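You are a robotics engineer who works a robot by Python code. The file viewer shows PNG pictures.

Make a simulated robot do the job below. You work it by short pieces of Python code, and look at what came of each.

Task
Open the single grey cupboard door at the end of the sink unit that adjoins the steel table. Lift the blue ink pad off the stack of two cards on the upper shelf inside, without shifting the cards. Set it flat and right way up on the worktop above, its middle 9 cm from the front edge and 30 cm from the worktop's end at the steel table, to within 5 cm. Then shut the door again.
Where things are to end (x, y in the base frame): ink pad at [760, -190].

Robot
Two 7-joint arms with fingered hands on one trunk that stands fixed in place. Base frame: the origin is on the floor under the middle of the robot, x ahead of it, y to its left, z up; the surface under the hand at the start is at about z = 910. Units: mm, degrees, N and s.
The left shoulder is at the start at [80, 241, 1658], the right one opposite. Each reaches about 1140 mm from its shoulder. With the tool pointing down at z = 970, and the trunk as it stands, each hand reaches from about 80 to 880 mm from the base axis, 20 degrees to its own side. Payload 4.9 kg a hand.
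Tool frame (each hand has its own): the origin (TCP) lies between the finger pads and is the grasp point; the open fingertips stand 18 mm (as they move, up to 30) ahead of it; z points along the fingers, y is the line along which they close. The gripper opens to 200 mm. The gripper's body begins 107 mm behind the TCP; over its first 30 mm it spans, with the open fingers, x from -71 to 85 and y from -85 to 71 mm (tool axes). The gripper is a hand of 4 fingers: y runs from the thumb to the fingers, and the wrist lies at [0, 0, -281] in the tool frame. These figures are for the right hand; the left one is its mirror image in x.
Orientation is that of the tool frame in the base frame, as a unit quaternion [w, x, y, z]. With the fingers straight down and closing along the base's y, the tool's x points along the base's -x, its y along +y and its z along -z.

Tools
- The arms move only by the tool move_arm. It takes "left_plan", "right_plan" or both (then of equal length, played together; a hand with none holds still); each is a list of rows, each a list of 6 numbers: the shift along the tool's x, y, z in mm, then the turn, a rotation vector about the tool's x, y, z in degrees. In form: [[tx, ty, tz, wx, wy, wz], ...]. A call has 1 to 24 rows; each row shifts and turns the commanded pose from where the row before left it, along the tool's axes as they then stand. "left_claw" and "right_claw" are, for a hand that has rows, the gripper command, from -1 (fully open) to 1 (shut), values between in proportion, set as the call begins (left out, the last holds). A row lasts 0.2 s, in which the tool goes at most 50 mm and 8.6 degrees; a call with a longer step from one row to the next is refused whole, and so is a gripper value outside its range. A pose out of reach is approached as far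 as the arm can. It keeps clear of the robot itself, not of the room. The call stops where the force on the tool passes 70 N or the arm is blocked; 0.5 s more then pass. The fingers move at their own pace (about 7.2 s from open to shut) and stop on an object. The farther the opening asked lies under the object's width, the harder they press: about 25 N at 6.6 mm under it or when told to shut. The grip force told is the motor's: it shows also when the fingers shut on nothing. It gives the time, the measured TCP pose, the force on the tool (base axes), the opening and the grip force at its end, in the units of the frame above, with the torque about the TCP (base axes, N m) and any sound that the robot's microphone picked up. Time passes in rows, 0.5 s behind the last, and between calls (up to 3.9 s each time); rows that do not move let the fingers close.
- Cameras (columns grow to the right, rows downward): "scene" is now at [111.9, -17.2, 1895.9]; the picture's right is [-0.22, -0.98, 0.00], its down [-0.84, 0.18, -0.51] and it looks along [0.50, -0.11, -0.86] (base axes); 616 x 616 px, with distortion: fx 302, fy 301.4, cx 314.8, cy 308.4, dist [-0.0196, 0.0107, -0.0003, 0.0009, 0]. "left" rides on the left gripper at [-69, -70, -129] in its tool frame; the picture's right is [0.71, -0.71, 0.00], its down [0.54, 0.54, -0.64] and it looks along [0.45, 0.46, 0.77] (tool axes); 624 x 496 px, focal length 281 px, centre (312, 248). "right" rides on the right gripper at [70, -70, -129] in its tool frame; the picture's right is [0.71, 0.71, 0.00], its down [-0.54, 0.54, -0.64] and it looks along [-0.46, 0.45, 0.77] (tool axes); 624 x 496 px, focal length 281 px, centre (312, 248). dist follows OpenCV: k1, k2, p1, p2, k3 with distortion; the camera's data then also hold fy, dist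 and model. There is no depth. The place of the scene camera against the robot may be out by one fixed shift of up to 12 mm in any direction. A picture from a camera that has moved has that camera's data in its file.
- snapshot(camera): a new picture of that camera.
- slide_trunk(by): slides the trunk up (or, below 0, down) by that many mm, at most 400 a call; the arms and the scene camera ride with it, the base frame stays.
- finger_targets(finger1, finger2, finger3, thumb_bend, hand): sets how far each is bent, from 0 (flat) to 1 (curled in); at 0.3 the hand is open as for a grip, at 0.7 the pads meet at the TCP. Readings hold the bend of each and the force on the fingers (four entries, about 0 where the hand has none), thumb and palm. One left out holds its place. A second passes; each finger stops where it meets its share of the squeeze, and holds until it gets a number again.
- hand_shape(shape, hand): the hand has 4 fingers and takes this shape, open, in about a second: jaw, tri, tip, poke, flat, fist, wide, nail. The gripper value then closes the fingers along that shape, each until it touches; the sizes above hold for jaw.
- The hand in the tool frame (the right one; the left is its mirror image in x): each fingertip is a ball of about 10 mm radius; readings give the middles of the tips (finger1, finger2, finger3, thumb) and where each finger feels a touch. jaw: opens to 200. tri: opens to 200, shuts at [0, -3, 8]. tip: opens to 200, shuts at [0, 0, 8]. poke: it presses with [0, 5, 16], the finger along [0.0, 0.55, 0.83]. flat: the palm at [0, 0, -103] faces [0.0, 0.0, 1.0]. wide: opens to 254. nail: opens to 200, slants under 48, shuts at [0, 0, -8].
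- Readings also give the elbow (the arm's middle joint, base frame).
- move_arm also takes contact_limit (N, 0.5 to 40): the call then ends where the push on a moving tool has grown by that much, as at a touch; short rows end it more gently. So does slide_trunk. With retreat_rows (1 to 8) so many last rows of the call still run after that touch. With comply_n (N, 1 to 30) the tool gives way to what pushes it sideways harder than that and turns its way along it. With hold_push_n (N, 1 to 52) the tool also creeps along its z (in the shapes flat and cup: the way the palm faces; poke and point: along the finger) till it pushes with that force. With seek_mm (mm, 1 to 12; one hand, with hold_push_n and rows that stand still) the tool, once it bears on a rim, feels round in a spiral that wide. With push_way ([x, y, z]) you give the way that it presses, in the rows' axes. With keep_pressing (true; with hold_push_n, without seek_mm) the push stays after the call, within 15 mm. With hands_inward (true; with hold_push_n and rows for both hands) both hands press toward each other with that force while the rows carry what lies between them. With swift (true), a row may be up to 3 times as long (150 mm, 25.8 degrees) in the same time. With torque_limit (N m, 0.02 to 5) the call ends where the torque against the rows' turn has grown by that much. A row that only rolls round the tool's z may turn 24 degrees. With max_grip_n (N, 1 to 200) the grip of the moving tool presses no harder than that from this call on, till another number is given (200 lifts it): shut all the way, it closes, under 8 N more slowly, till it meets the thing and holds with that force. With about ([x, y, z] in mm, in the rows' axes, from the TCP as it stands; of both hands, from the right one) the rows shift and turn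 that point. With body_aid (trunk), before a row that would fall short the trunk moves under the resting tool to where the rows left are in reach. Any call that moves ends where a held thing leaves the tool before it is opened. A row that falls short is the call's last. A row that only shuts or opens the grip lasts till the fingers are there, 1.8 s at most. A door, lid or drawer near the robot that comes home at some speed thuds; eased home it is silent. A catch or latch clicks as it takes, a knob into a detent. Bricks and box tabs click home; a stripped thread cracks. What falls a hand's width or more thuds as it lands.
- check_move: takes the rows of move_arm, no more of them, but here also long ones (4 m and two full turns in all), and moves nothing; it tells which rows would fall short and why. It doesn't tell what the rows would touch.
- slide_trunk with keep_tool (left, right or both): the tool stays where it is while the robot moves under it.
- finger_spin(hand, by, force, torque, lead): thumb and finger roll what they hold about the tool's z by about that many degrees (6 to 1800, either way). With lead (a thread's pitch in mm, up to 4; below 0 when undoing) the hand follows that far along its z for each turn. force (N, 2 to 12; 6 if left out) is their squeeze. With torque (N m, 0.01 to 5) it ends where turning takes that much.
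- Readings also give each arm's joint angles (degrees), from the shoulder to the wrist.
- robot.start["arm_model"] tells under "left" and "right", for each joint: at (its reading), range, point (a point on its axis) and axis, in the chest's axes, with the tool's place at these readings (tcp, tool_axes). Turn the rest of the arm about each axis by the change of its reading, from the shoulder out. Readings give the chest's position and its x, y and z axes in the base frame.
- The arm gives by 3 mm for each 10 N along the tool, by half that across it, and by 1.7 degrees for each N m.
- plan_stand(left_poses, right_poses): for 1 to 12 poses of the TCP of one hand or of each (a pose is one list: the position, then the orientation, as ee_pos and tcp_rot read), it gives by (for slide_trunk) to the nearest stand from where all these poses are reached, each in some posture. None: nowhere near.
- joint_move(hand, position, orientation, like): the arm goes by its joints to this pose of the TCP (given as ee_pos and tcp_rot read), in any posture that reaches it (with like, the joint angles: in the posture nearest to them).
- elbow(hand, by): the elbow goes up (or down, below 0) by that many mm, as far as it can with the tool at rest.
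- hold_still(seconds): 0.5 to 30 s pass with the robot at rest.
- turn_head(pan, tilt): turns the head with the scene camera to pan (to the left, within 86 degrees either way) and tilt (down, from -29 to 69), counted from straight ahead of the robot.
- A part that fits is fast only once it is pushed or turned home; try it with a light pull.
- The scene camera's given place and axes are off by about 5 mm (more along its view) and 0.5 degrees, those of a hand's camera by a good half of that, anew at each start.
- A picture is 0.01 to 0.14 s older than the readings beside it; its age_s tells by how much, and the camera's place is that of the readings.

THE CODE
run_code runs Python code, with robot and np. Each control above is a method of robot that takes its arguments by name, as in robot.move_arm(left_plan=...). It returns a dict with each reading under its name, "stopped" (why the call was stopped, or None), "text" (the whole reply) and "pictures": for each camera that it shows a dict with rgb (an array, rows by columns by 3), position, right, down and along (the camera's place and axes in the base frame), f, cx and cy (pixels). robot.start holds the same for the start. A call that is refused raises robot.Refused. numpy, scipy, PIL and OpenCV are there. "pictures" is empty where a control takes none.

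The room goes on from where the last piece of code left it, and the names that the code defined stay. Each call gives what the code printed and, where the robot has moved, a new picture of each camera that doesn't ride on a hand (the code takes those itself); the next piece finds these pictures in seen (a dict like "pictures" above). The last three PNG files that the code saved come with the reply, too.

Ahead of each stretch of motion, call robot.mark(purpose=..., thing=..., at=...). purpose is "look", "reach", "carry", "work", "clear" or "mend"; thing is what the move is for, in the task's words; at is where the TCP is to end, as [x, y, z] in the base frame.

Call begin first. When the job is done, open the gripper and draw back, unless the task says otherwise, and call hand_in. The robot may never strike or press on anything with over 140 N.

Request:
begin()

```text
The code runs in /workdir/runs/start0.
clock: 0.0
left_ee_pos: [631.8, 189.5, 1081.9]
left_tcp_rot: [-0.001, 0.0, 1.0, -0.001]
left_contact_force: [0.1, 0.4, 0.7]
left_wrist_torque: [-0.01, 0.01, 0.01]
left_width: 199.8
left_grasp_force: 0.0
left_shape: jaw
left_bend: [0.3, 0.3, 0.3, 0.3]
left_finger forces: [0.0, 0.1, 0.1, 0.0, 0.1, 0.0]
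left_fingertips: [[-110.1, -0.2, 7.3], [0.2, 110.2, 7.7], [109.8, 0.0, 7.6], [0.2, -109.5, 8.3]]
left_joint angles: [-7.6, 14.7, 2.8, 99.3, -0.8, -113.8, 94.6]
left_elbow: [233.9, 224.7, 1233.4]
right_ee_pos: [653.5, -345.3, 1091.2]
right_tcp_rot: [-0.001, -0.001, 1.0, 0.0]
right_contact_force: [0.1, -0.2, 0.1]
right_wrist_torque: [-0.02, -0.02, 0.01]
right_width: 199.6
right_grasp_force: 0.0
right_shape: jaw
right_bend: [0.3, 0.3, 0.3, 0.3]
right_finger forces: [0.0, 0.0, 0.0, 0.0, 0.1, 0.0]
right_fingertips: [[108.7, 0.8, 8.8], [0.2, 108.4, 7.5], [-109.3, 0.2, 8.0], [0.6, -110.2, 7.9]]
right_joint angles: [-5.2, 19.8, 19.9, 94.7, -7.2, -113.1, -106.4]
right_elbow: [269.6, -235.6, 1250.1]
trunk travel left (down, up): [-675.0, 165.0]
chest position: [7.2, -0.6, 1657.0]
chest axes: [[1.0, -0.0002, -0.004], [0.0002, 1.0, 0.0004], [0.004, -0.0004, 1.0]]
head pan, tilt: [-12.4, 58.8]
at 0 s; pictures: scene
```

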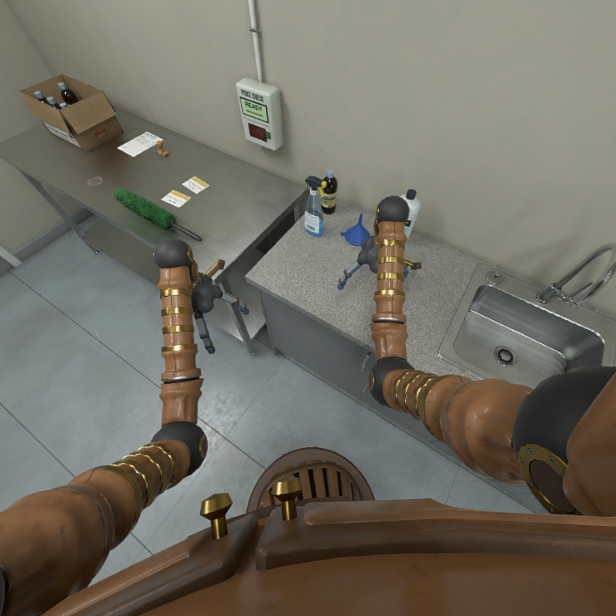

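```python
from PIL import Image
import cv2, json
print(robot.start.keys())
print(robot.start['arm_model'])
def save(p,name,s=2,crop=None):
    im=Image.fromarray(p['rgb'])
    if crop: im=im.crop(crop)
    im=im.resize((int(im.width*s),int(im.height*s)),Image.LANCZOS); im.save(name)
P0={}
for c in ['scene','left','right']:
    r=robot.snapshot(camera=c); P0[c]=r['pictures'][c]
    print({k:v for k,v in P0[c].items() if k!='rgb'})
    save(P0[c],c+'.png')
```

```text
dict_keys(['stopped', 'text', 'clock', 'left_ee_pos', 'left_tcp_rot', 'left_contact_force', 'left_wrist_torque', 'left_width', 'left_grasp_force', 'left_shape', 'left_bend', 'left_finger forces', 'left_fingertips', 'left_joint angles', 'left_elbow', 'right_ee_pos', 'right_tcp_rot', 'right_contact_force', 'right_wrist_torque', 'right_width', 'right_grasp_force', 'right_shape', 'right_bend', 'right_finger forces', 'right_fingertips', 'right_joint angles', 'right_elbow', 'trunk travel left (down, up)', 'chest position', 'chest axes', 'head pan, tilt', 'pictures', 'arm_model'])
{'left': {'at': [-7.62, 14.74, 2.77, 99.25, -0.78, -113.8, 94.6], 'range': [[-107.0, 107.0], [-66.0, 124.0], [-147.0, 147.0], [2.0, 147.0], [-164.0, 164.0], [-115.0, 115.0], [-172.0, 172.0]], 'point': [[72.9, 241.6, 110.7], [73.4, 241.6, 0.4], [107.7, 237.0, -129.3], [227.7, 223.0, -421.0], [364.7, 211.4, -404.6], [619.9, 190.8, -289.5], [620.4, 190.7, -359.5]], 'axis': [[-0.004, 0.0004, 1.0], [-0.1326, -0.9912, -0.0001], [-0.256, 0.0341, 0.9661], [-0.0861, -0.9962, 0.0123], [-0.9091, 0.0735, -0.41], [-0.0806, -0.9968, -0.0001], [-0.007, 0.0005, 1.0]], 'slides': [False, False, False, False, False, False, False], 'tcp': [621.8, 190.6, -570.2], 'tool_axes': [[-1.0, 0.0003, -0.007], [0.0003, 1.0, -0.0005], [0.007, -0.0005, -1.0]]}, 'right':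 {'at': [-5.23, 19.81, 19.91, 94.69, -7.16, -113.07, -106.42], 'range': [[-107.0, 107.0], [-66.0, 124.0], [-147.0, 147.0], [2.0, 147.0], [-164.0, 164.0], [-115.0, 115.0], [-172.0, 172.0]], 'point': [[72.9, -240.2, 110.8], [73.4, -240.3, 0.5], [119.1, -236.2, -125.5], [263.7, -237.3, -406.2], [397.0, -271.3, -391.3], [644.0, -344.3, -279.6], [644.5, -344.3, -349.6]], 'axis': [[0.004, -0.0004, -1.0], [0.0911, -0.9958, 0.0008], [0.3413, 0.0305, -0.9395], [-0.2329, -0.9656, -0.116], [0.8797, -0.26, 0.3981], [-0.2828, -0.9592, -0.0016], [0.007, -0.0004, -1.0]], 'slides': [False, False, False, False, False, False, False], 'tcp': [646.0, -344.4, -560.3], 'tool_axes': [[-1.0, 0.0002, -0.007], [0.0002, 1.0, -0.0004], [0.007, -0.0004, -1.0]]}}
{'position': array([ 111.9,  -17.2, 1895.9]), 'right': array([-2.154e-01, -9.765e-01,  5.000e-04]), 'down': array([-0.8374,  0.1845, -0.5145]), 'along': array([ 0.5023, -0.1112, -0.8575]), 'f': 302.0, 'cx': 314.8, 'cy': 308.4, 'fy': 301.4, 'dist': array([-0.0196,  0.0107, -0.0003,  0.0009,  0.    ]), 'model': 'radial', 'age_s': 0.021}
{'position': array([ 700.6,  120. , 1212.4]), 'right': array([-0.7078, -0.7064,  0.001 ]), 'down': array([-0.5403,  0.5423,  0.6434]), 'along': array([-0.4551,  0.4548, -0.7655]), 'f': 281.1, 'cx': 312.0, 'cy': 248.0, 'age_s': 0.024}
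{'position': array([ 584.8, -413.6, 1219.9]), 'right': array([-7.064e-01,  7.078e-01,  2.000e-04]), 'down': array([0.5419, 0.5407, 0.6434]), 'along': array([ 0.4553,  0.4546, -0.7655]), 'f': 281.1, 'cx': 312.0, 'cy': 248.0, 'age_s': 0.039}
at 0 s; pictures: scene.png, left.png, right.png
```

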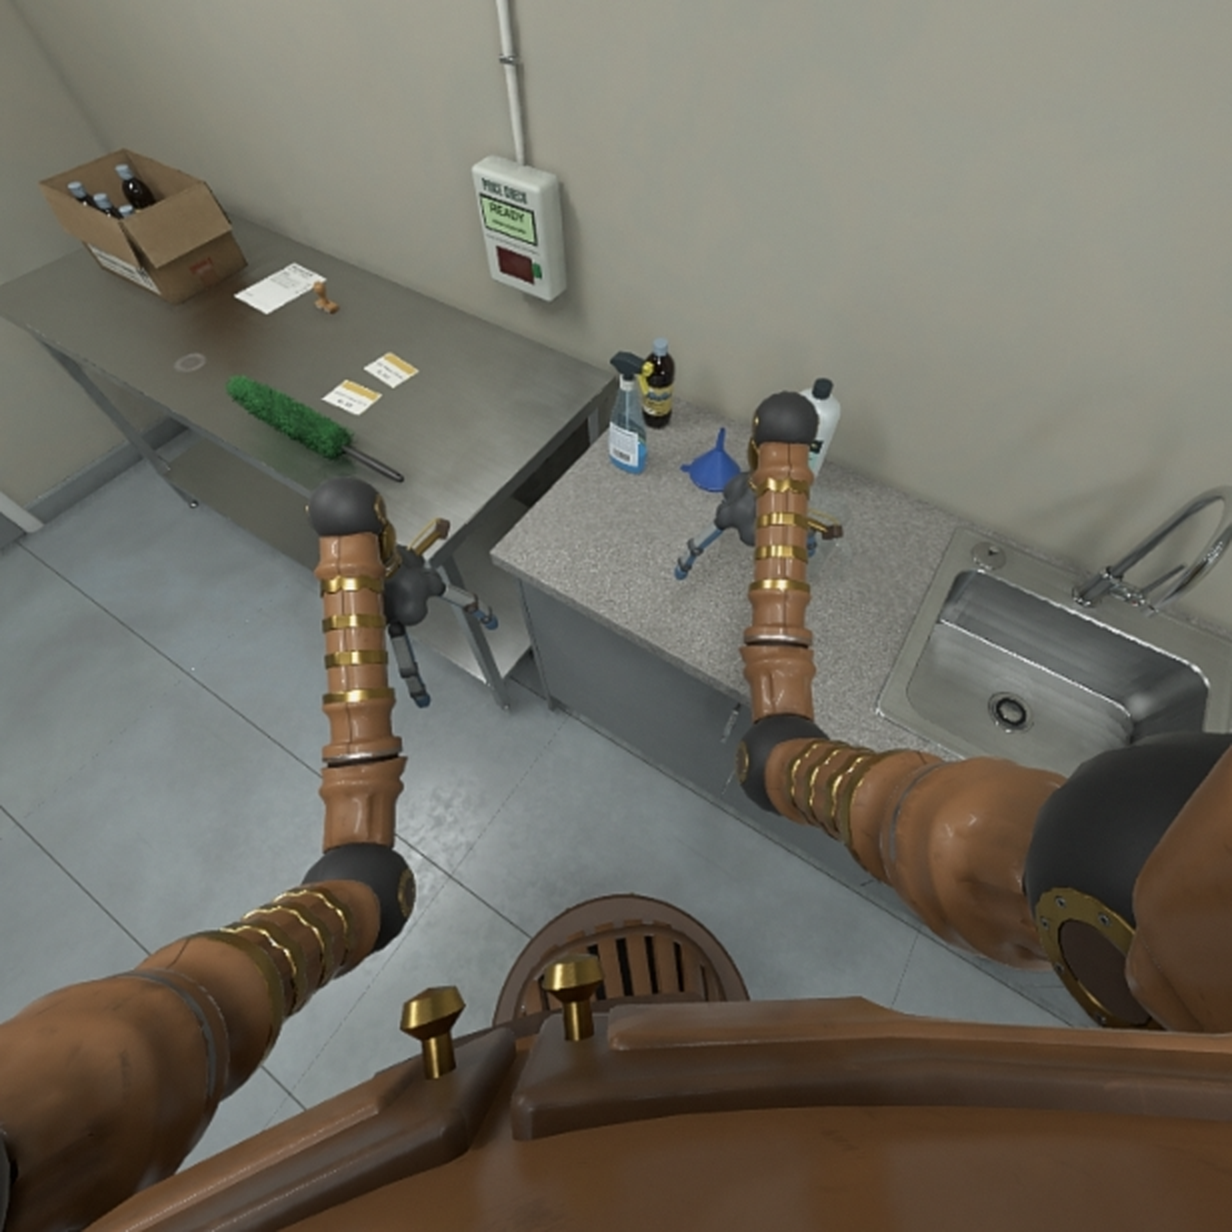

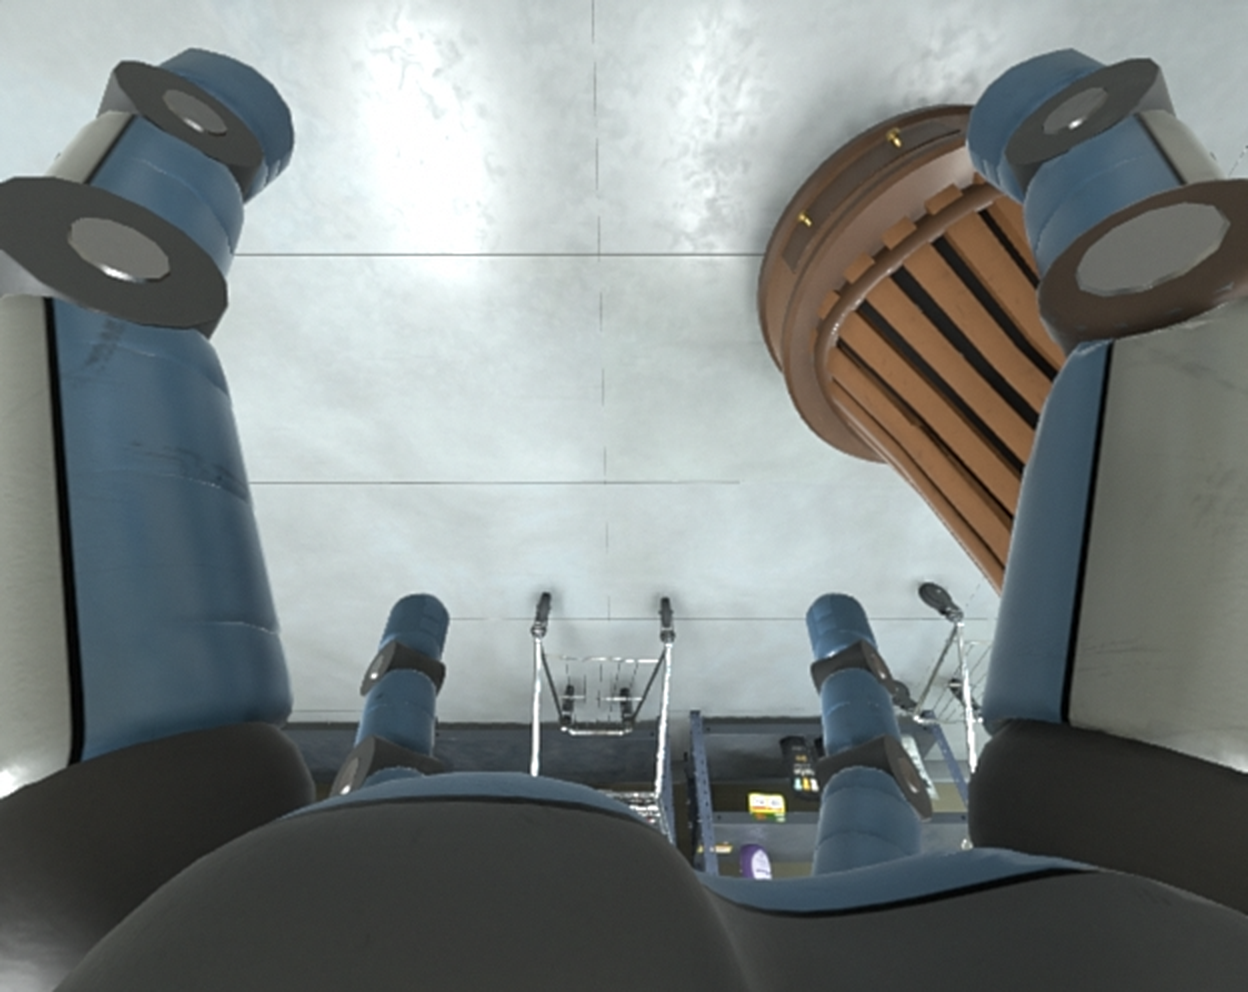

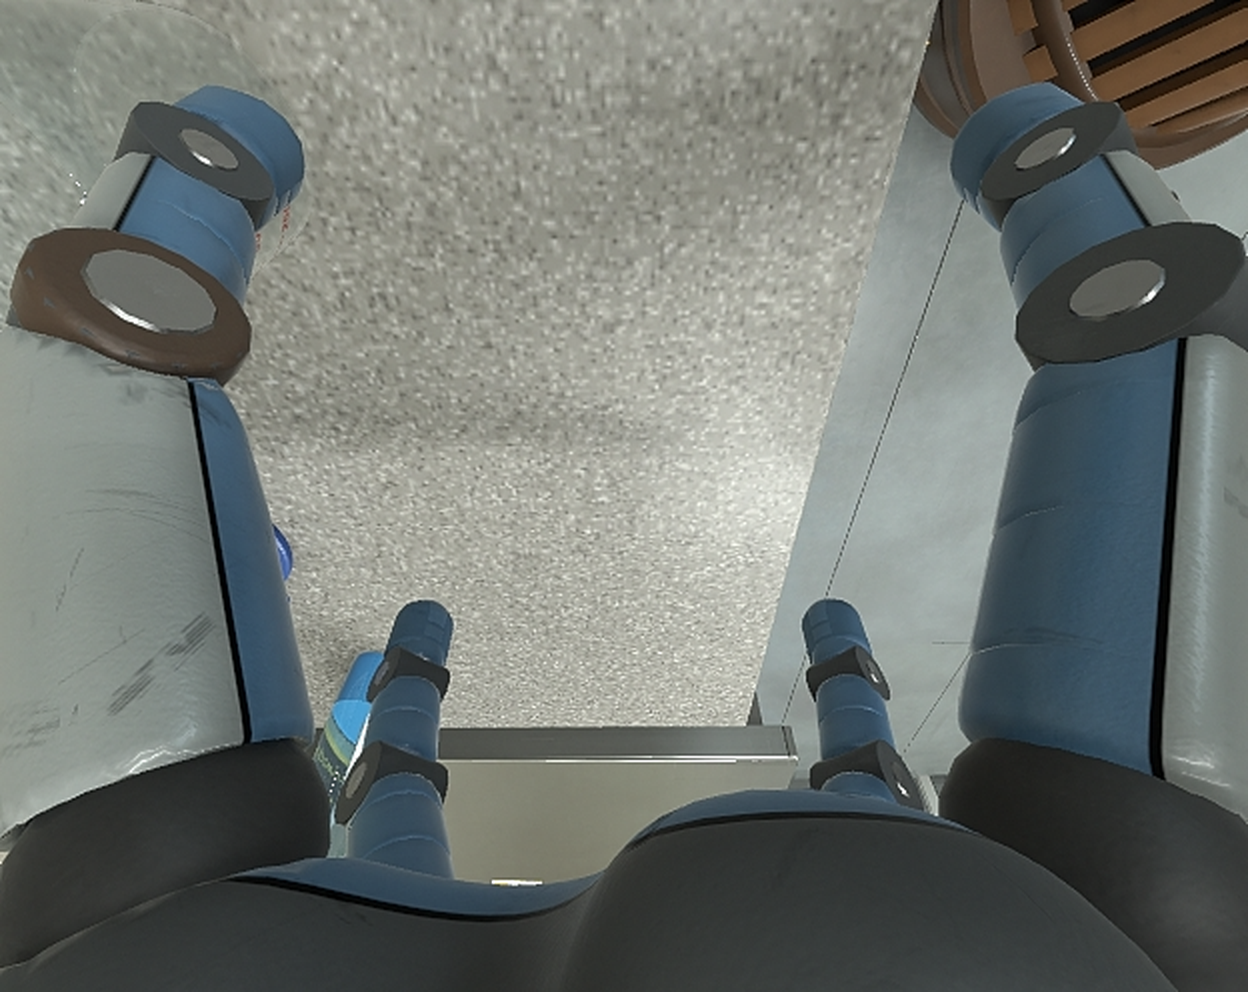

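```python
from scipy.spatial.transform import Rotation as Rot
np.set_printoptions(precision=3,suppress=True)
def ray(p,u,v):
    if 'dist' in p:
        K=np.array([[p['f'],0,p['cx']],[0,p['fy'],p['cy']],[0,0,1]])
        x,y=cv2.undistortPoints(np.array([[[u,v]]],float),K,np.array(p['dist']))[0,0]
    else: x,y=(u-p['cx'])/p['f'],(v-p['cy'])/p['f']
    d=x*p['right']+y*p['down']+p['along']; return d/np.linalg.norm(d)
def onz(p,u,v,z):
    d=ray(p,u,v); return p['position']+d*(z-p['position'][2])/d[2]
def onplane(p,u,v,p0,n):
    d=ray(p,u,v); return p['position']+d*((np.array(p0)-p['position'])@n)/(d@n)
def proj(p,X):
    d=np.array(X,float)-p['position']; x,y=d@p['right']/(d@p['along']),d@p['down']/(d@p['along'])
    if 'dist' in p:
        k1,k2,p1,p2,k3=p['dist']; r2=x*x+y*y; k=1+k1*r2+k2*r2*r2
        x,y=x*k+2*p1*x*y+p2*(r2+2*x*x),y*k+p1*(r2+2*y*y)+2*p2*x*y
        return np.array([p['cx']+p['f']*x,p['cy']+p['fy']*y])
    return np.array([p['cx']+p['f']*x,p['cy']+p['f']*y])
def tri(obs):
    A=np.zeros((3,3));b=np.zeros(3)
    for p,u,v in obs:
        d=ray(p,u,v);M=np.eye(3)-np.outer(d,d);A+=M;b+=M@p['position']
    X=np.linalg.solve(A,b); return X,[np.linalg.norm(np.cross(X-p['position'],ray(p,u,v))) for p,u,v in obs]
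s=P0['scene']
for uv in [(491,553),(740,690),(600,437),(860,475),(960,525),(876,711)]:
    print(uv,onz(s,uv[0]/2,uv[1]/2,910))
for uv in [(937,0),(748,724),(830,400)]:
    print('r',uv,onz(P0['right'],uv[0]/2,uv[1]/2,910))
for uv in [(552,710),(1060,1022)]:
    print('floor',uv,onz(s,uv[0]/2,uv[1]/2,0))
save(s,'a.png',6,(230,250,430,450))
save(s,'b.png',6,(290,150,490,330))
```

```text
(491, 553) [898.29   97.867 910.   ]
(740, 690) [ 498.94 -303.71  910.  ]
(600, 437) [1180.753 -182.914  910.   ]
(860, 475) [ 938.972 -724.526  910.   ]
(960, 525) [ 760.248 -872.56   910.   ]
(876, 711) [ 409.326 -523.378  910.   ]
r (937, 0) [ 488.072 -327.204  910.   ]
r (748, 724) [903.752  96.217 910.   ]
r (830, 400) [ 621.596 -193.513  910.   ]
floor (552, 710) [921.855  69.768   0.   ]
floor (1060, 1022) [ -233.906 -1096.846     0.   ]
at 0 s; pictures: a.png, b.png
```

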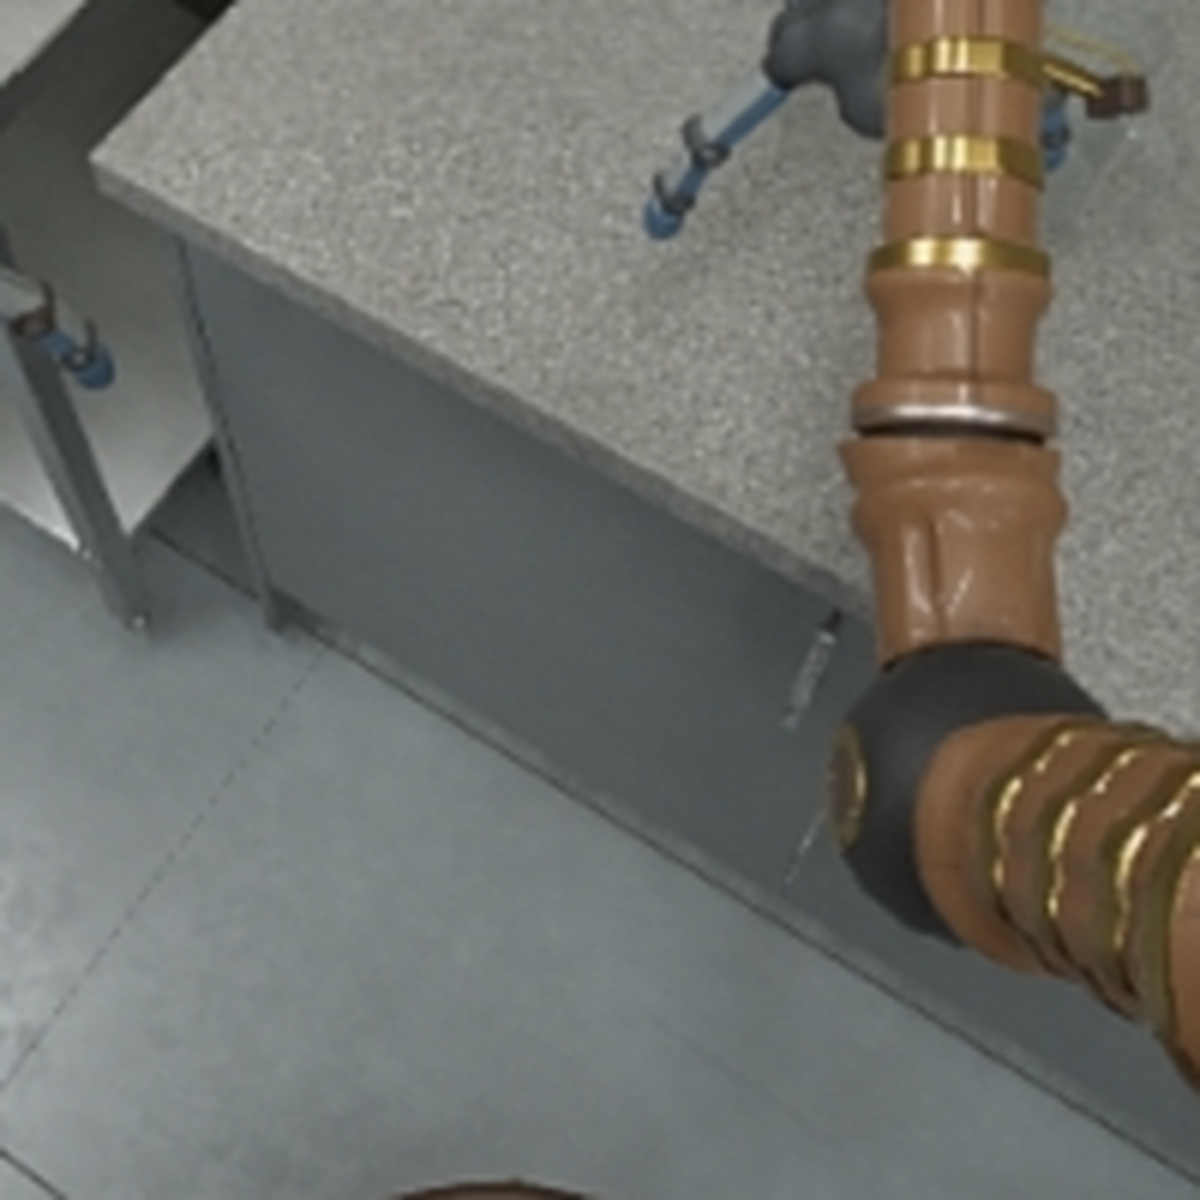

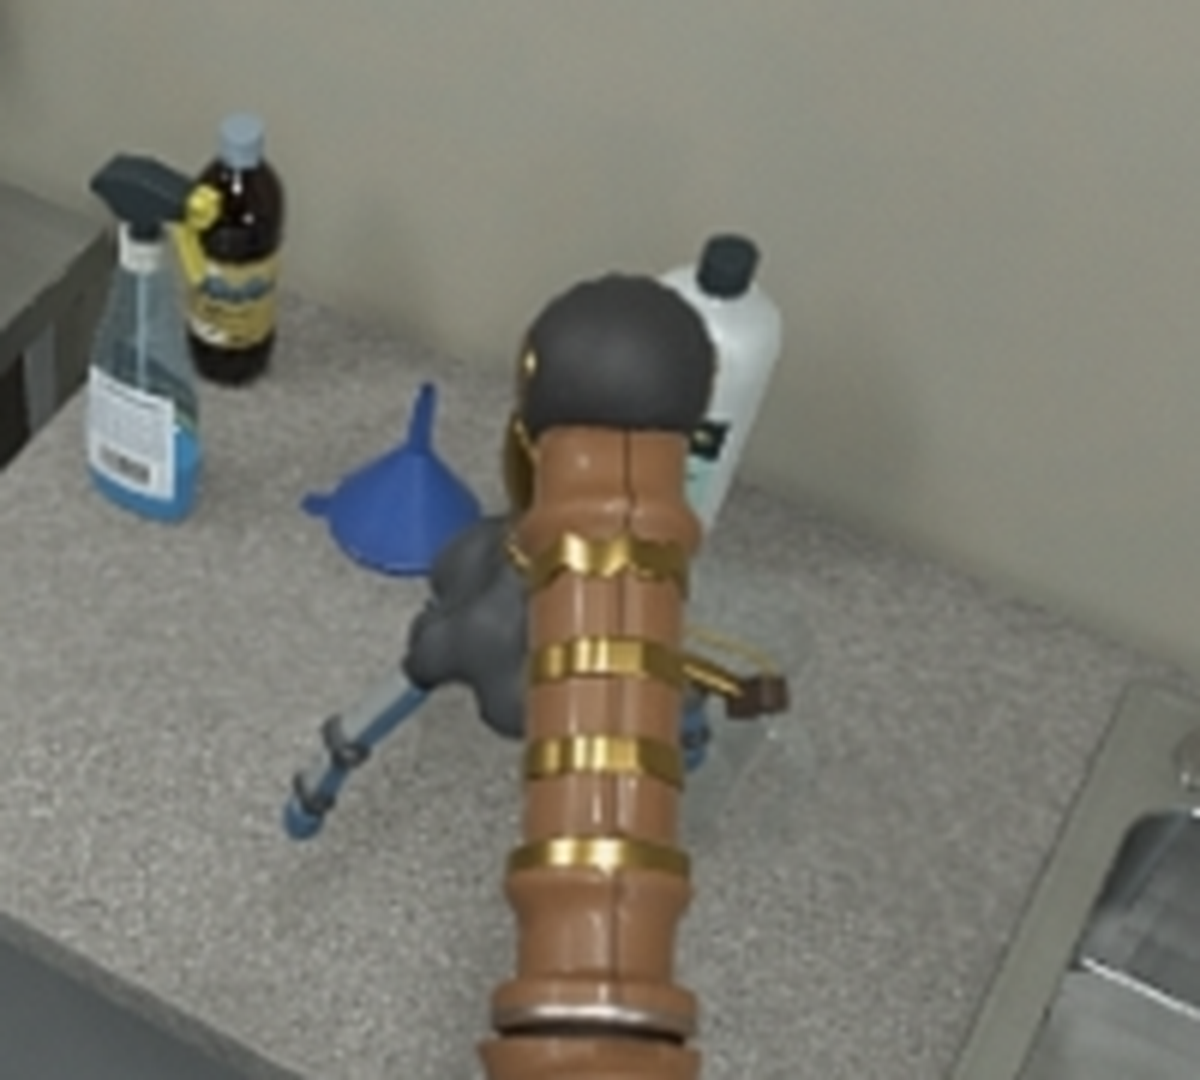

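```python
C=np.array([901.,96.,0]); a=np.radians(45.3)
U=np.array([-np.cos(a),-np.sin(a),0]); N=np.array([np.sin(a),-np.cos(a),0]); Z=np.array([0,0,1.])
def B(u,n,z): return C+u*U+n*N+z*Z
def K(X): X=np.array(X,float)-C; return np.array([X@U,X@N,X[2]])
def cp(x,y): return 230+x/6-0.5,250+y/6-0.5
for nm,xy in dict(htop=(835,620),hbot=(790,725),gapbot=(788,882),gaptop=(820,822),hingetop=(182,245),hingebot=(272,590),foot=(276,630),wt_under=(100,192),wt=(91,158),doorbot=(560,765),floor=(560,785)).items():
    print(nm,[K(onplane(s,*cp(*xy),B(0,n,0),N)).round() for n in (-20,0,20,40)])
AM=robot.start['arm_model']
def fk(hand,q,chest=np.array([7.2,-0.6,1657.]),full=False):
    m=AM[hand]; R=np.eye(3); t=np.zeros(3); pts=[]
    for i in range(7):
        p=np.array(m['point'][i]); ax=np.array(m['axis'][i]); ax=ax/np.linalg.norm(ax)
        pts.append(R@p+t)
        Ri=Rot.from_rotvec(ax*np.radians(q[i]-m['at'][i])).as_matrix()
        t=R@(p-Ri@p)+t; R=R@Ri
    A=np.array(robot.start['chest axes']).T
    P=A@(R@np.array(m['tcp'])+t)+chest; RR=A@R@np.array(m['tool_axes']).T
    if full: return P,RR,[A@p+chest for p in pts]
    return P,RR
for h in ('left','right'):
    print(fk(h,AM[h]['at'],full=True))
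r=robot.check_move(left_plan=[[0,0,100,0,30,0]]); print(r)
```

```text
htop [array([575., -20., 879.]), array([572.,   0., 835.]), array([569.,  20., 791.]), array([567.,  40., 747.])]
hbot [array([573., -20., 689.]), array([570.,  -0., 636.]), array([567.,  20., 584.]), array([564.,  40., 532.])]
gapbot [array([619., -20., 368.]), array([618.,  -0., 302.]), array([617.,  20., 236.]), array([616.,  40., 169.])]
gaptop [array([620., -20., 543.]), array([619.,  -0., 485.]), array([619.,  20., 426.]), array([618.,  40., 367.])]
hingetop [array([ 84., -20., 896.]), array([ 60.,  -0., 853.]), array([ 37.,  20., 810.]), array([ 13.,  40., 766.])]
hingebot [array([ 77., -20., 313.]), array([ 53.,   0., 245.]), array([ 29.,  20., 176.]), array([  4.,  40., 107.])]
foot [array([ 66., -20., 200.]), array([ 41.,  -0., 126.]), array([17., 20., 53.]), array([ -8.,  40., -21.])]
wt_under [array([ 17., -20., 907.]), array([-10.,  -0., 864.]), array([-37.,  20., 821.]), array([-64.,  40., 778.])]
wt [array([ 19., -20., 946.]), array([ -8.,  -0., 905.]), array([-34.,  20., 864.]), array([-61.,  40., 823.])]
doorbot [array([396., -20., 314.]), array([386.,  -0., 245.]), array([375.,  20., 177.]), array([365.,  40., 108.])]
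floor [array([398., -20., 258.]), array([387.,   0., 187.]), array([377.,  20., 116.]), array([367.,  40.,  45.])]
(array([ 626.757,  190.104, 1084.389]), array([[-1.   ,  0.   ,  0.003],
       [ 0.001,  1.   , -0.   ],
       [-0.003, -0.   , -1.   ]]), [array([  80.591,  240.941, 1767.505]), array([  80.65 ,  240.985, 1657.203]), array([ 114.43 ,  236.43 , 1527.364]), array([ 233.261,  222.523, 1235.178]), array([ 370.324,  210.889, 1251.026]), array([ 625.98 ,  190.192, 1365.097]), array([ 626.2  ,  190.12 , 1295.095])])
(array([ 650.89 , -344.905, 1093.978]), array([[-1.   ,  0.   ,  0.003],
       [ 0.   ,  1.   , -0.   ],
       [-0.003, -0.   , -1.   ]]), [array([  80.495, -240.859, 1767.412]), array([  80.554, -240.915, 1657.11 ]), array([ 125.751, -236.774, 1530.929]), array([ 269.228, -237.79 , 1249.65 ]), array([ 402.581, -271.823, 1264.003]), array([ 650.013, -344.917, 1374.686]), array([ 650.233, -344.889, 1304.684])])
{'stopped': None, 'text': 'every row is in reach\nleft fingertips at the last pose, as now bent (base frame): [[721.0, 190.0, 921.0], [625.0, 300.0, 976.0], [530.0, 190.0, 1031.0], [625.0, 80.0, 976.0]]', 'every row is in reach': '', 'left fingertips at the last pose, as now bent (base frame)': [[721.0, 190.0, 921.0], [625.0, 300.0, 976.0], [530.0, 190.0, 1031.0], [625.0, 80.0, 976.0]], 'pictures': {}}
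at 0 s; pictures: scene
```

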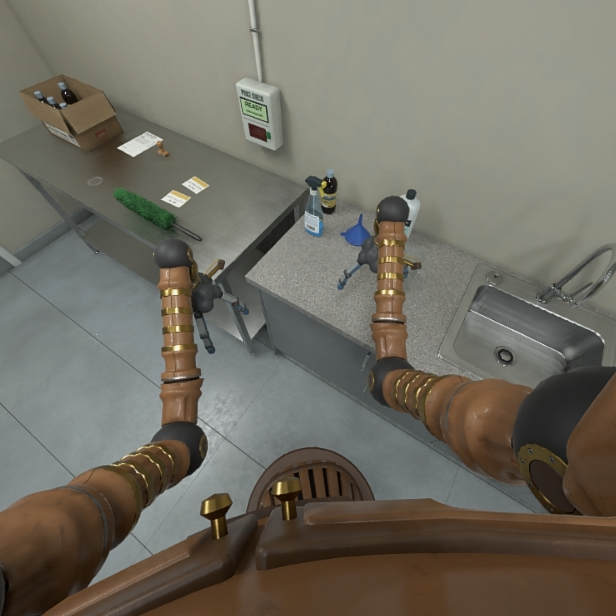

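```python
from scipy.optimize import least_squares
def ori(head,pitch,roll=0):
    # z along heading, pitched down; y horizontal to the left at roll 0
    h,p=np.radians(head),np.radians(pitch)
    z=np.array([np.cos(h)*np.cos(p),np.sin(h)*np.cos(p),-np.sin(p)]); y=np.array([-np.sin(h),np.cos(h),0]); x=np.cross(y,z)
    return np.array([x,y,z]).T@Rot.from_euler('z',roll,degrees=True).as_matrix()
def quat(R): q=Rot.from_matrix(R).as_quat(); return [q[3],q[0],q[1],q[2]]
def Rq(q): return Rot.from_quat([q[1],q[2],q[3],q[0]]).as_matrix()
def ik(hand,P,R,q0,d,w=0.02):
    rg=np.array(AM[hand]['range']); ch=np.array([7.2,-0.6,1657.-d]); q0=np.clip(q0,rg[:,0]+.1,rg[:,1]-.1)
    def f(q):
        p,r=fk(hand,q,ch); return np.r_[p-P,300*Rot.from_matrix(r@R.T).as_rotvec(),w*(q-q0)]
    o=least_squares(f,q0,bounds=(rg[:,0],rg[:,1])); return o.x,np.linalg.norm(o.fun[:6]),fk(hand,o.x,ch,True)[2]
def interp(P0_,R0,P1,R1,n,ease=False):
    rv=Rot.from_matrix(R0.T@R1).as_rotvec(); out=[]
    for i in range(1,n+1):
        t=i/n
        if ease: t=0.5*t+0.5*(3*t*t-2*t**3)
        out.append((P0_+(P1-P0_)*t,R0@Rot.from_rotvec(rv*t).as_matrix()))
    return out
def rows(P,R,poses):
    out=[]
    for p,r in poses:
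        out.append([float(v) for v in np.r_[R.T@(p-P),Rot.from_matrix(R.T@r).as_rotvec(degrees=True)]]); P,R=p,r
    return out
def pose(r,h): return np.array(r[h+'_ee_pos'],float),Rq(r[h+'_tcp_rot'])
def sim(hand,poses,q,d,every=3):
    for i,(p,r) in enumerate(poses):
        dd=d[i] if hasattr(d,'__len__') else d
        q,e,pts=ik(hand,p,r,np.array(q,float),dd)
        if i%every==every-1 or i==len(poses)-1: print(i,q.round(),'err',round(e,1),'elb',pts[3].round(),K(pts[3]).round(),'wr',pts[5].round())
    return q
HN=np.degrees(np.arctan2(N[1],N[0]))
hinge=B(20,35,0); H0=B(571,-3,740)
def arc(th,H0=None,hg=None):
    return hg+Rot.from_euler('z',-th,degrees=True).apply(H0-hg)
RL=ori(HN,0,45); print('cam off',RL@np.array([-69,-70,-129]), ori(HN,0,-45)@np.array([-69,-70,-129]))
RL=ori(HN+5,0,-45)
pl,rl=pose(robot.start,'left'); pr,rr=pose(robot.start,'right')
D=350
q=sim('left',interp(pl,rl,B(450,-150,740+D),RL,15),AM['left']['at'],0)
q=sim('left',interp(B(450,-150,740),RL,H0,RL,6),q,D)
q=sim('left',[(arc(t,H0,hinge),ori(HN+5-t*0.55,0,-45)) for t in np.linspace(5,80,16)],q,D)
print('right')
RR=ori(-15,40,0); PR=np.array([670,-330,1110.])
q=sim('right',interp(pr,rr,PR,RR,15),AM['right']['at'],0)
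q=sim('right',[(PR,RR)]*7,q,np.linspace(50,D,7))
# trunk size
l=P0['left']
print([onz(l,u/2,v/2,0).round() for u,v in [(758,300),(850,150),(960,105)]], onz(s,315,447,0))
for u,v in [(890,463),(1000,590)]:
    d=ray(l,u/2,v/2); p=l['position']; t=-(p[:2]@d[:2])/(d[:2]@d[:2]); X=p+t*d; print(X,np.linalg.norm(X[:2]))
```

```text
cam off [-160.828   20.875   -0.707] [-92.191  90.235  98.288]
2 [ -10.    3.    3.  112.   10. -100.  101.] err 0.0 elb [ 148.  232. 1213.] [ 433. -631. 1213.] wr [ 537.  186. 1350.]
5 [-11.  -9.   1. 119.  18. -79. 103.] err 0.0 elb [  51.  247. 1209.] [ 490. -710. 1209.] wr [ 447.  176. 1312.]
8 [-12. -20.  -3. 120.  26. -52. 100.] err 0.0 elb [ -31.  263. 1223.] [ 537. -780. 1223.] wr [ 368.  154. 1252.]
11 [-21. -25.  -5. 113.  41. -21.  89.] err 0.0 elb [ -65.  294. 1236.] [ 539. -825. 1236.] wr [ 306.  117. 1175.]
14 [-58. -23.   7.  99.  42.  18.  98.] err 0.0 elb [  12.  361. 1230.] [ 436. -818. 1230.] wr [ 262.   61. 1090.]
2 [-49. -13.  -4.  92.  51.  18.  85.] err 0.0 elb [ 38. 286. 862.] [ 472. -748.  862.] wr [272. -34. 740.]
5 [-49.  -2. -12.  81.  64.  24.  73.] err 0.0 elb [ 88. 219. 859.] [ 484. -664.  859.] wr [ 281. -128.  740.]
2 [-66. -22.   6.  98.  45.  18.  94.] err 0.0 elb [ 32. 359. 877.] [ 425. -803.  877.] wr [229.  20. 740.]
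5 [-85. -42.  17. 106.  39.  27. 111.] err 0.0 elb [ 71. 511. 948.] [ 289. -882.  948.] wr [214. 182. 740.]
8 [-98. -60.  18. 103.  34.  44. 126.] err 0.0 elb [ 143.  604. 1050.] [ 172. -896. 1050.] wr [240. 346. 740.]
11 [-94. -66.  27.  91.  10.  59. 154.] err 0.0 elb [ 127.  632. 1092.] [ 163. -927. 1092.] wr [305. 502. 740.]
14 [-102.  -66.   36.   66.    4.   82.  167.] err 0.0 elb [ 188.  620. 1091.] [ 129. -875. 1091.] wr [408. 640. 740.]
15 [-107.  -63.   40.   53.    2.   92.  170.] err 0.0 elb [ 218.  600. 1075.] [ 122. -839. 1075.] wr [450. 681. 740.]
right
2 [  -7.   14.   21.  102.   -4. -105. -102.] err 0.0 elb [ 230. -237. 1234.] [ 708. -243. 1234.] wr [ 609. -335. 1371.]
5 [ -9.   8.  20. 108.  -2. -96. -97.] err 0.0 elb [ 185. -239. 1220.] [ 742. -273. 1220.] wr [ 566. -322. 1363.]
8 [-11.   2.  20. 112.  -2. -85. -91.] err 0.0 elb [ 138. -244. 1212.] [ 778. -303. 1212.] wr [ 526. -307. 1346.]
11 [-12.  -4.  18. 115.  -4. -72. -84.] err 0.0 elb [  94. -251. 1208.] [ 814. -330. 1208.] wr [ 491. -291. 1321.]
14 [-13.  -9.  16. 115.  -9. -58. -75.] err 0.0 elb [  56. -258. 1209.] [ 846. -352. 1209.] wr [ 462. -274. 1290.]
2 [-12.  -0.  17. 130.  -8. -80. -82.] err 0.0 elb [ 119. -245. 1060.] [ 793. -316. 1060.] wr [ 462. -274. 1290.]
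5 [ -10.   17.   17.  138.  -10. -103.  -90.] err 0.0 elb [ 246. -223.  940.] [ 688. -241.  940.] wr [ 462. -274. 1290.]
6 [  -9.   24.   16.  138.  -12. -111.  -93.] err 0.0 elb [ 297. -218.  914.] [ 648. -209.  914.] wr [ 462. -274. 1290.]
[array([167., 239.,   0.]), array([275., -50.,   0.]), array([ 198., -225.,    0.])] [311.915 -63.024   0.   ]
[ 23.32  199.262 495.357] 200.6222223480982
[ 12.14  169.351 768.263] 169.7853302364537
at 0 s; pictures: none, as the robot has not moved
```

```python
D=300
RL=ori(-55,8,-45); PL=B(500,-150,765+D)
RR=ori(0,35,0); PR=np.array([680,-345,1130.])
LP=interp(pl,rl,PL,RL,18,True); RP=interp(pr,rr,PR,RR,18,True)
lrows=rows(pl,rl,LP); rrows=rows(pr,rr,RP)
print(np.linalg.norm(np.array(lrows)[:,3:],axis=1).max())
print(robot.check_move(left_plan=lrows,right_plan=rrows)['text'])
q=sim('left',LP,AM['left']['at'],0)
H0=B(571,-3,750)
q=sim('left',interp(PL-D*Z,RL,H0,RL,6),q,D)
q=sim('left',[(arc(t,H0,hinge),ori(-55-30*np.tanh(t/32),8,-45)) for t in np.linspace(5,75,15)],q,D)
q=sim('right',RP,AM['right']['at'],0,9)
q=sim('right',[(PR,RR)]*6,q,np.linspace(50,D,6))
save(P0['right'],'a.png',5,(0,0,200,200))
```

```text
5.714081602279634
every row is in reach
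left fingertips at the last pose, as now bent (base frame): [[515.0, -124.0, 1141.0], [502.0, -106.0, 987.0], [375.0, -195.0, 987.0], [387.0, -213.0, 1141.0]]
right fingertips at the last pose, as now bent (base frame): [[624.0, -345.0, 1038.0], [687.0, -236.0, 1127.0], [749.0, -345.0, 1216.0], [686.0, -455.0, 1127.0]]
2 [  -9.    9.    3.  106.    7. -108.   97.] err 0.0 elb [ 189.  226. 1221.] [ 409. -598. 1221.] wr [ 579.  186. 1356.]
5 [-11.  -1.   2. 114.  16. -95. 100.] err 0.0 elb [ 112.  237. 1209.] [ 455. -660. 1209.] wr [ 504.  178. 1333.]
8 [-12. -12.  -1. 118.  26. -74.  98.] err 0.0 elb [  26.  252. 1212.] [ 505. -732. 1212.] wr [ 425.  164. 1285.]
11 [-14. -21.  -4. 116.  38. -50.  88.] err 0.0 elb [ -38.  267. 1225.] [ 539. -788. 1225.] wr [ 357.  138. 1220.]
14 [-20. -24.  -6. 109.  60. -30.  67.] err 0.0 elb [ -55.  286. 1232.] [ 538. -813. 1232.] wr [ 309.  104. 1153.]
17 [-19. -23. -12. 101.  93. -24.  33.] err 0.0 elb [ -54.  279. 1231.] [ 542. -808. 1231.] wr [ 283.   74. 1104.]
2 [-20. -14. -19.  93.  94. -15.  33.] err 0.0 elb [  6. 253. 914.] [ 518. -747.  914.] wr [311.  -3. 797.]
5 [-17.  -4. -31.  83. 113.  -7.  19.] err 0.0 elb [ 77. 220. 909.] [ 492. -673.  909.] wr [338. -80. 789.]
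2 [-19. -19. -11.  96.  90. -38.  34.] err 0.0 elb [-25. 270. 922.] [ 527. -781.  922.] wr [313.  70. 789.]
5 [-21. -26.   8. 101.  92. -63.  32.] err 0.0 elb [-70. 303. 939.] [ 536. -836.  939.] wr [308. 219. 789.]
8 [-22. -26.  27.  98.  95. -85.  30.] err 0.0 elb [-64. 321. 939.] [ 519. -844.  939.] wr [320. 367. 789.]
11 [ -29.  -15.   55.   86.   90. -109.   29.] err 0.0 elb [ 14. 317. 919.] [ 467. -785.  919.] wr [358. 510. 789.]
14 [ -84.  -27.   99.   64.  103. -107.   22.] err 0.0 elb [ 98. 451. 961.] [ 312. -821.  961.] wr [425. 640. 789.]
8 [  -8.    5.   22.  111.    5.  -89. -104.] err 0.0 elb [ 161. -246. 1215.] [ 763. -285. 1215.] wr [ 537. -345. 1360.]
17 [  -8.   -9.   21.  115.   15.  -53. -104.] err 0.0 elb [  52. -260. 1209.] [ 850. -353. 1209.] wr [ 450. -345. 1291.]
2 [  -7.   -0.   22.  130.   13.  -76. -102.] err 0.0 elb [ 118. -252. 1060.] [ 798. -311. 1060.] wr [ 450. -345. 1291.]
5 [  -4.   17.   22.  138.   10. -101. -103.] err 0.0 elb [ 251. -244.  942.] [ 699. -223.  942.] wr [ 450. -345. 1291.]
at 0 s; pictures: scene, a.png
```

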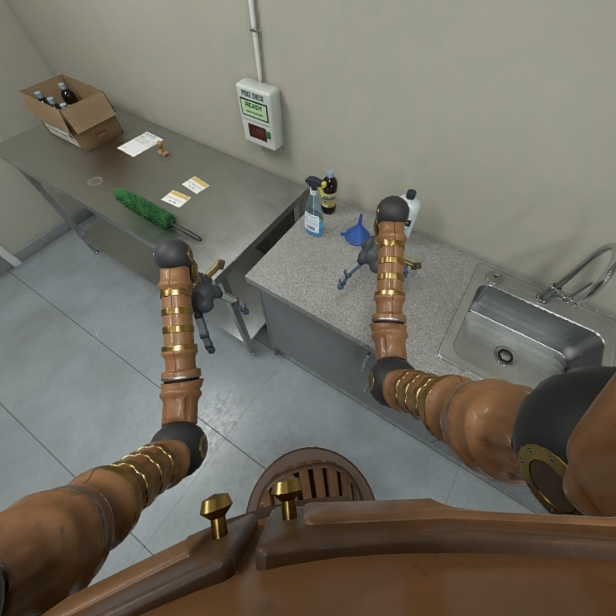

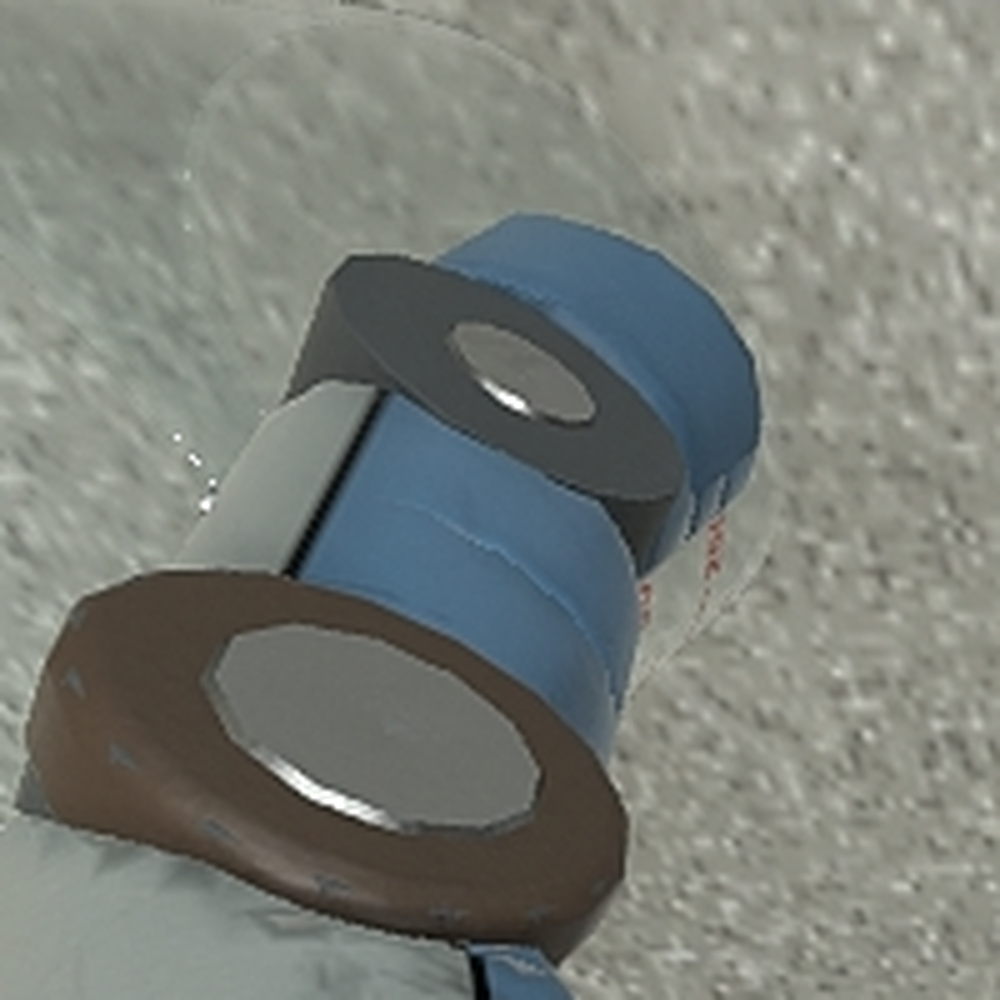

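```python
def rep(r,hands=('left','right')):
    global last; last=r
    print('t',r['clock'],'stopped',r['stopped'],'chest',r.get('chest position'))
    for h in hands:
        print(h,'K',K(r[h+'_ee_pos']).round(1),'B',r[h+'_ee_pos'],'F',r[h+'_contact_force'],'T',r[h+'_wrist_torque'],'w',r[h+'_width'],'g',r[h+'_grasp_force'],'\n   q',r[h+'_joint angles'],'elbK',K(r[h+'_elbow']).round(),'ff',r[h+'_finger forces'],'\n   tips',r[h+'_fingertips'],'bend',r[h+'_bend'])
    for k,v in r.items():
        if k not in robot.start: print(k,':',v)
def snap(c): return robot.snapshot(camera=c)['pictures'][c]
L=lambda v:[float(x) for x in v]
robot.mark(purpose='reach',thing='grey cupboard door handle',at=L(PL))
r=robot.move_arm(left_plan=lrows,right_plan=rrows,left_claw=0.25); rep(r)
if not r['stopped']:
    S1=snap('scene'); L1=snap('left')
    save(S1,'a.png'); save(L1,'b.png')
```

```text
t 4.7 stopped None chest [2.1, -0.8, 1657.5]
left K [ 501.5 -151.5 1065.3] B [440.5, -153.9, 1065.3] F [-0.2, 0.3, 0.0] T [0.0, 0.02, 0.01] w 74.5 g 0.1 
   q [-25.6, -23.4, -8.2, 101.5, 94.0, -21.1, 33.8] elbK [ 528. -815. 1230.] ff [0.0, 0.1, 0.0, 0.0, 0.1, 0.0] 
   tips [[-46.7, 0.0, 8.0], [-0.1, 46.8, 7.2], [46.7, 0.2, 8.0], [-0.1, -46.4, 8.6]] bend [0.55, 0.55, 0.55, 0.55]
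right K [ 469.7  154.2 1131.3] B [680.2, -346.3, 1131.3] F [-0.1, 0.0, -0.6] T [-0.01, 0.01, 0.03] w 199.6 g 0.1 
   q [-7.4, -9.2, 20.3, 115.8, 15.4, -52.9, -104.0] elbK [ 851. -359. 1209.] ff [0.1, 0.0, 0.1, 0.0, 0.0, 0.0] 
   tips [[108.7, 0.8, 8.8], [0.2, 108.4, 7.5], [-109.3, 0.2, 8.0], [0.6, -110.2, 7.9]] bend [0.3, 0.3, 0.3, 0.3]
left joints allow a turn about the tool's z of : [200.0, -190.0]
right joints allow a turn about the tool's z of : [280.0, -70.0]
at 5 s; pictures: scene, a.png, b.png
```

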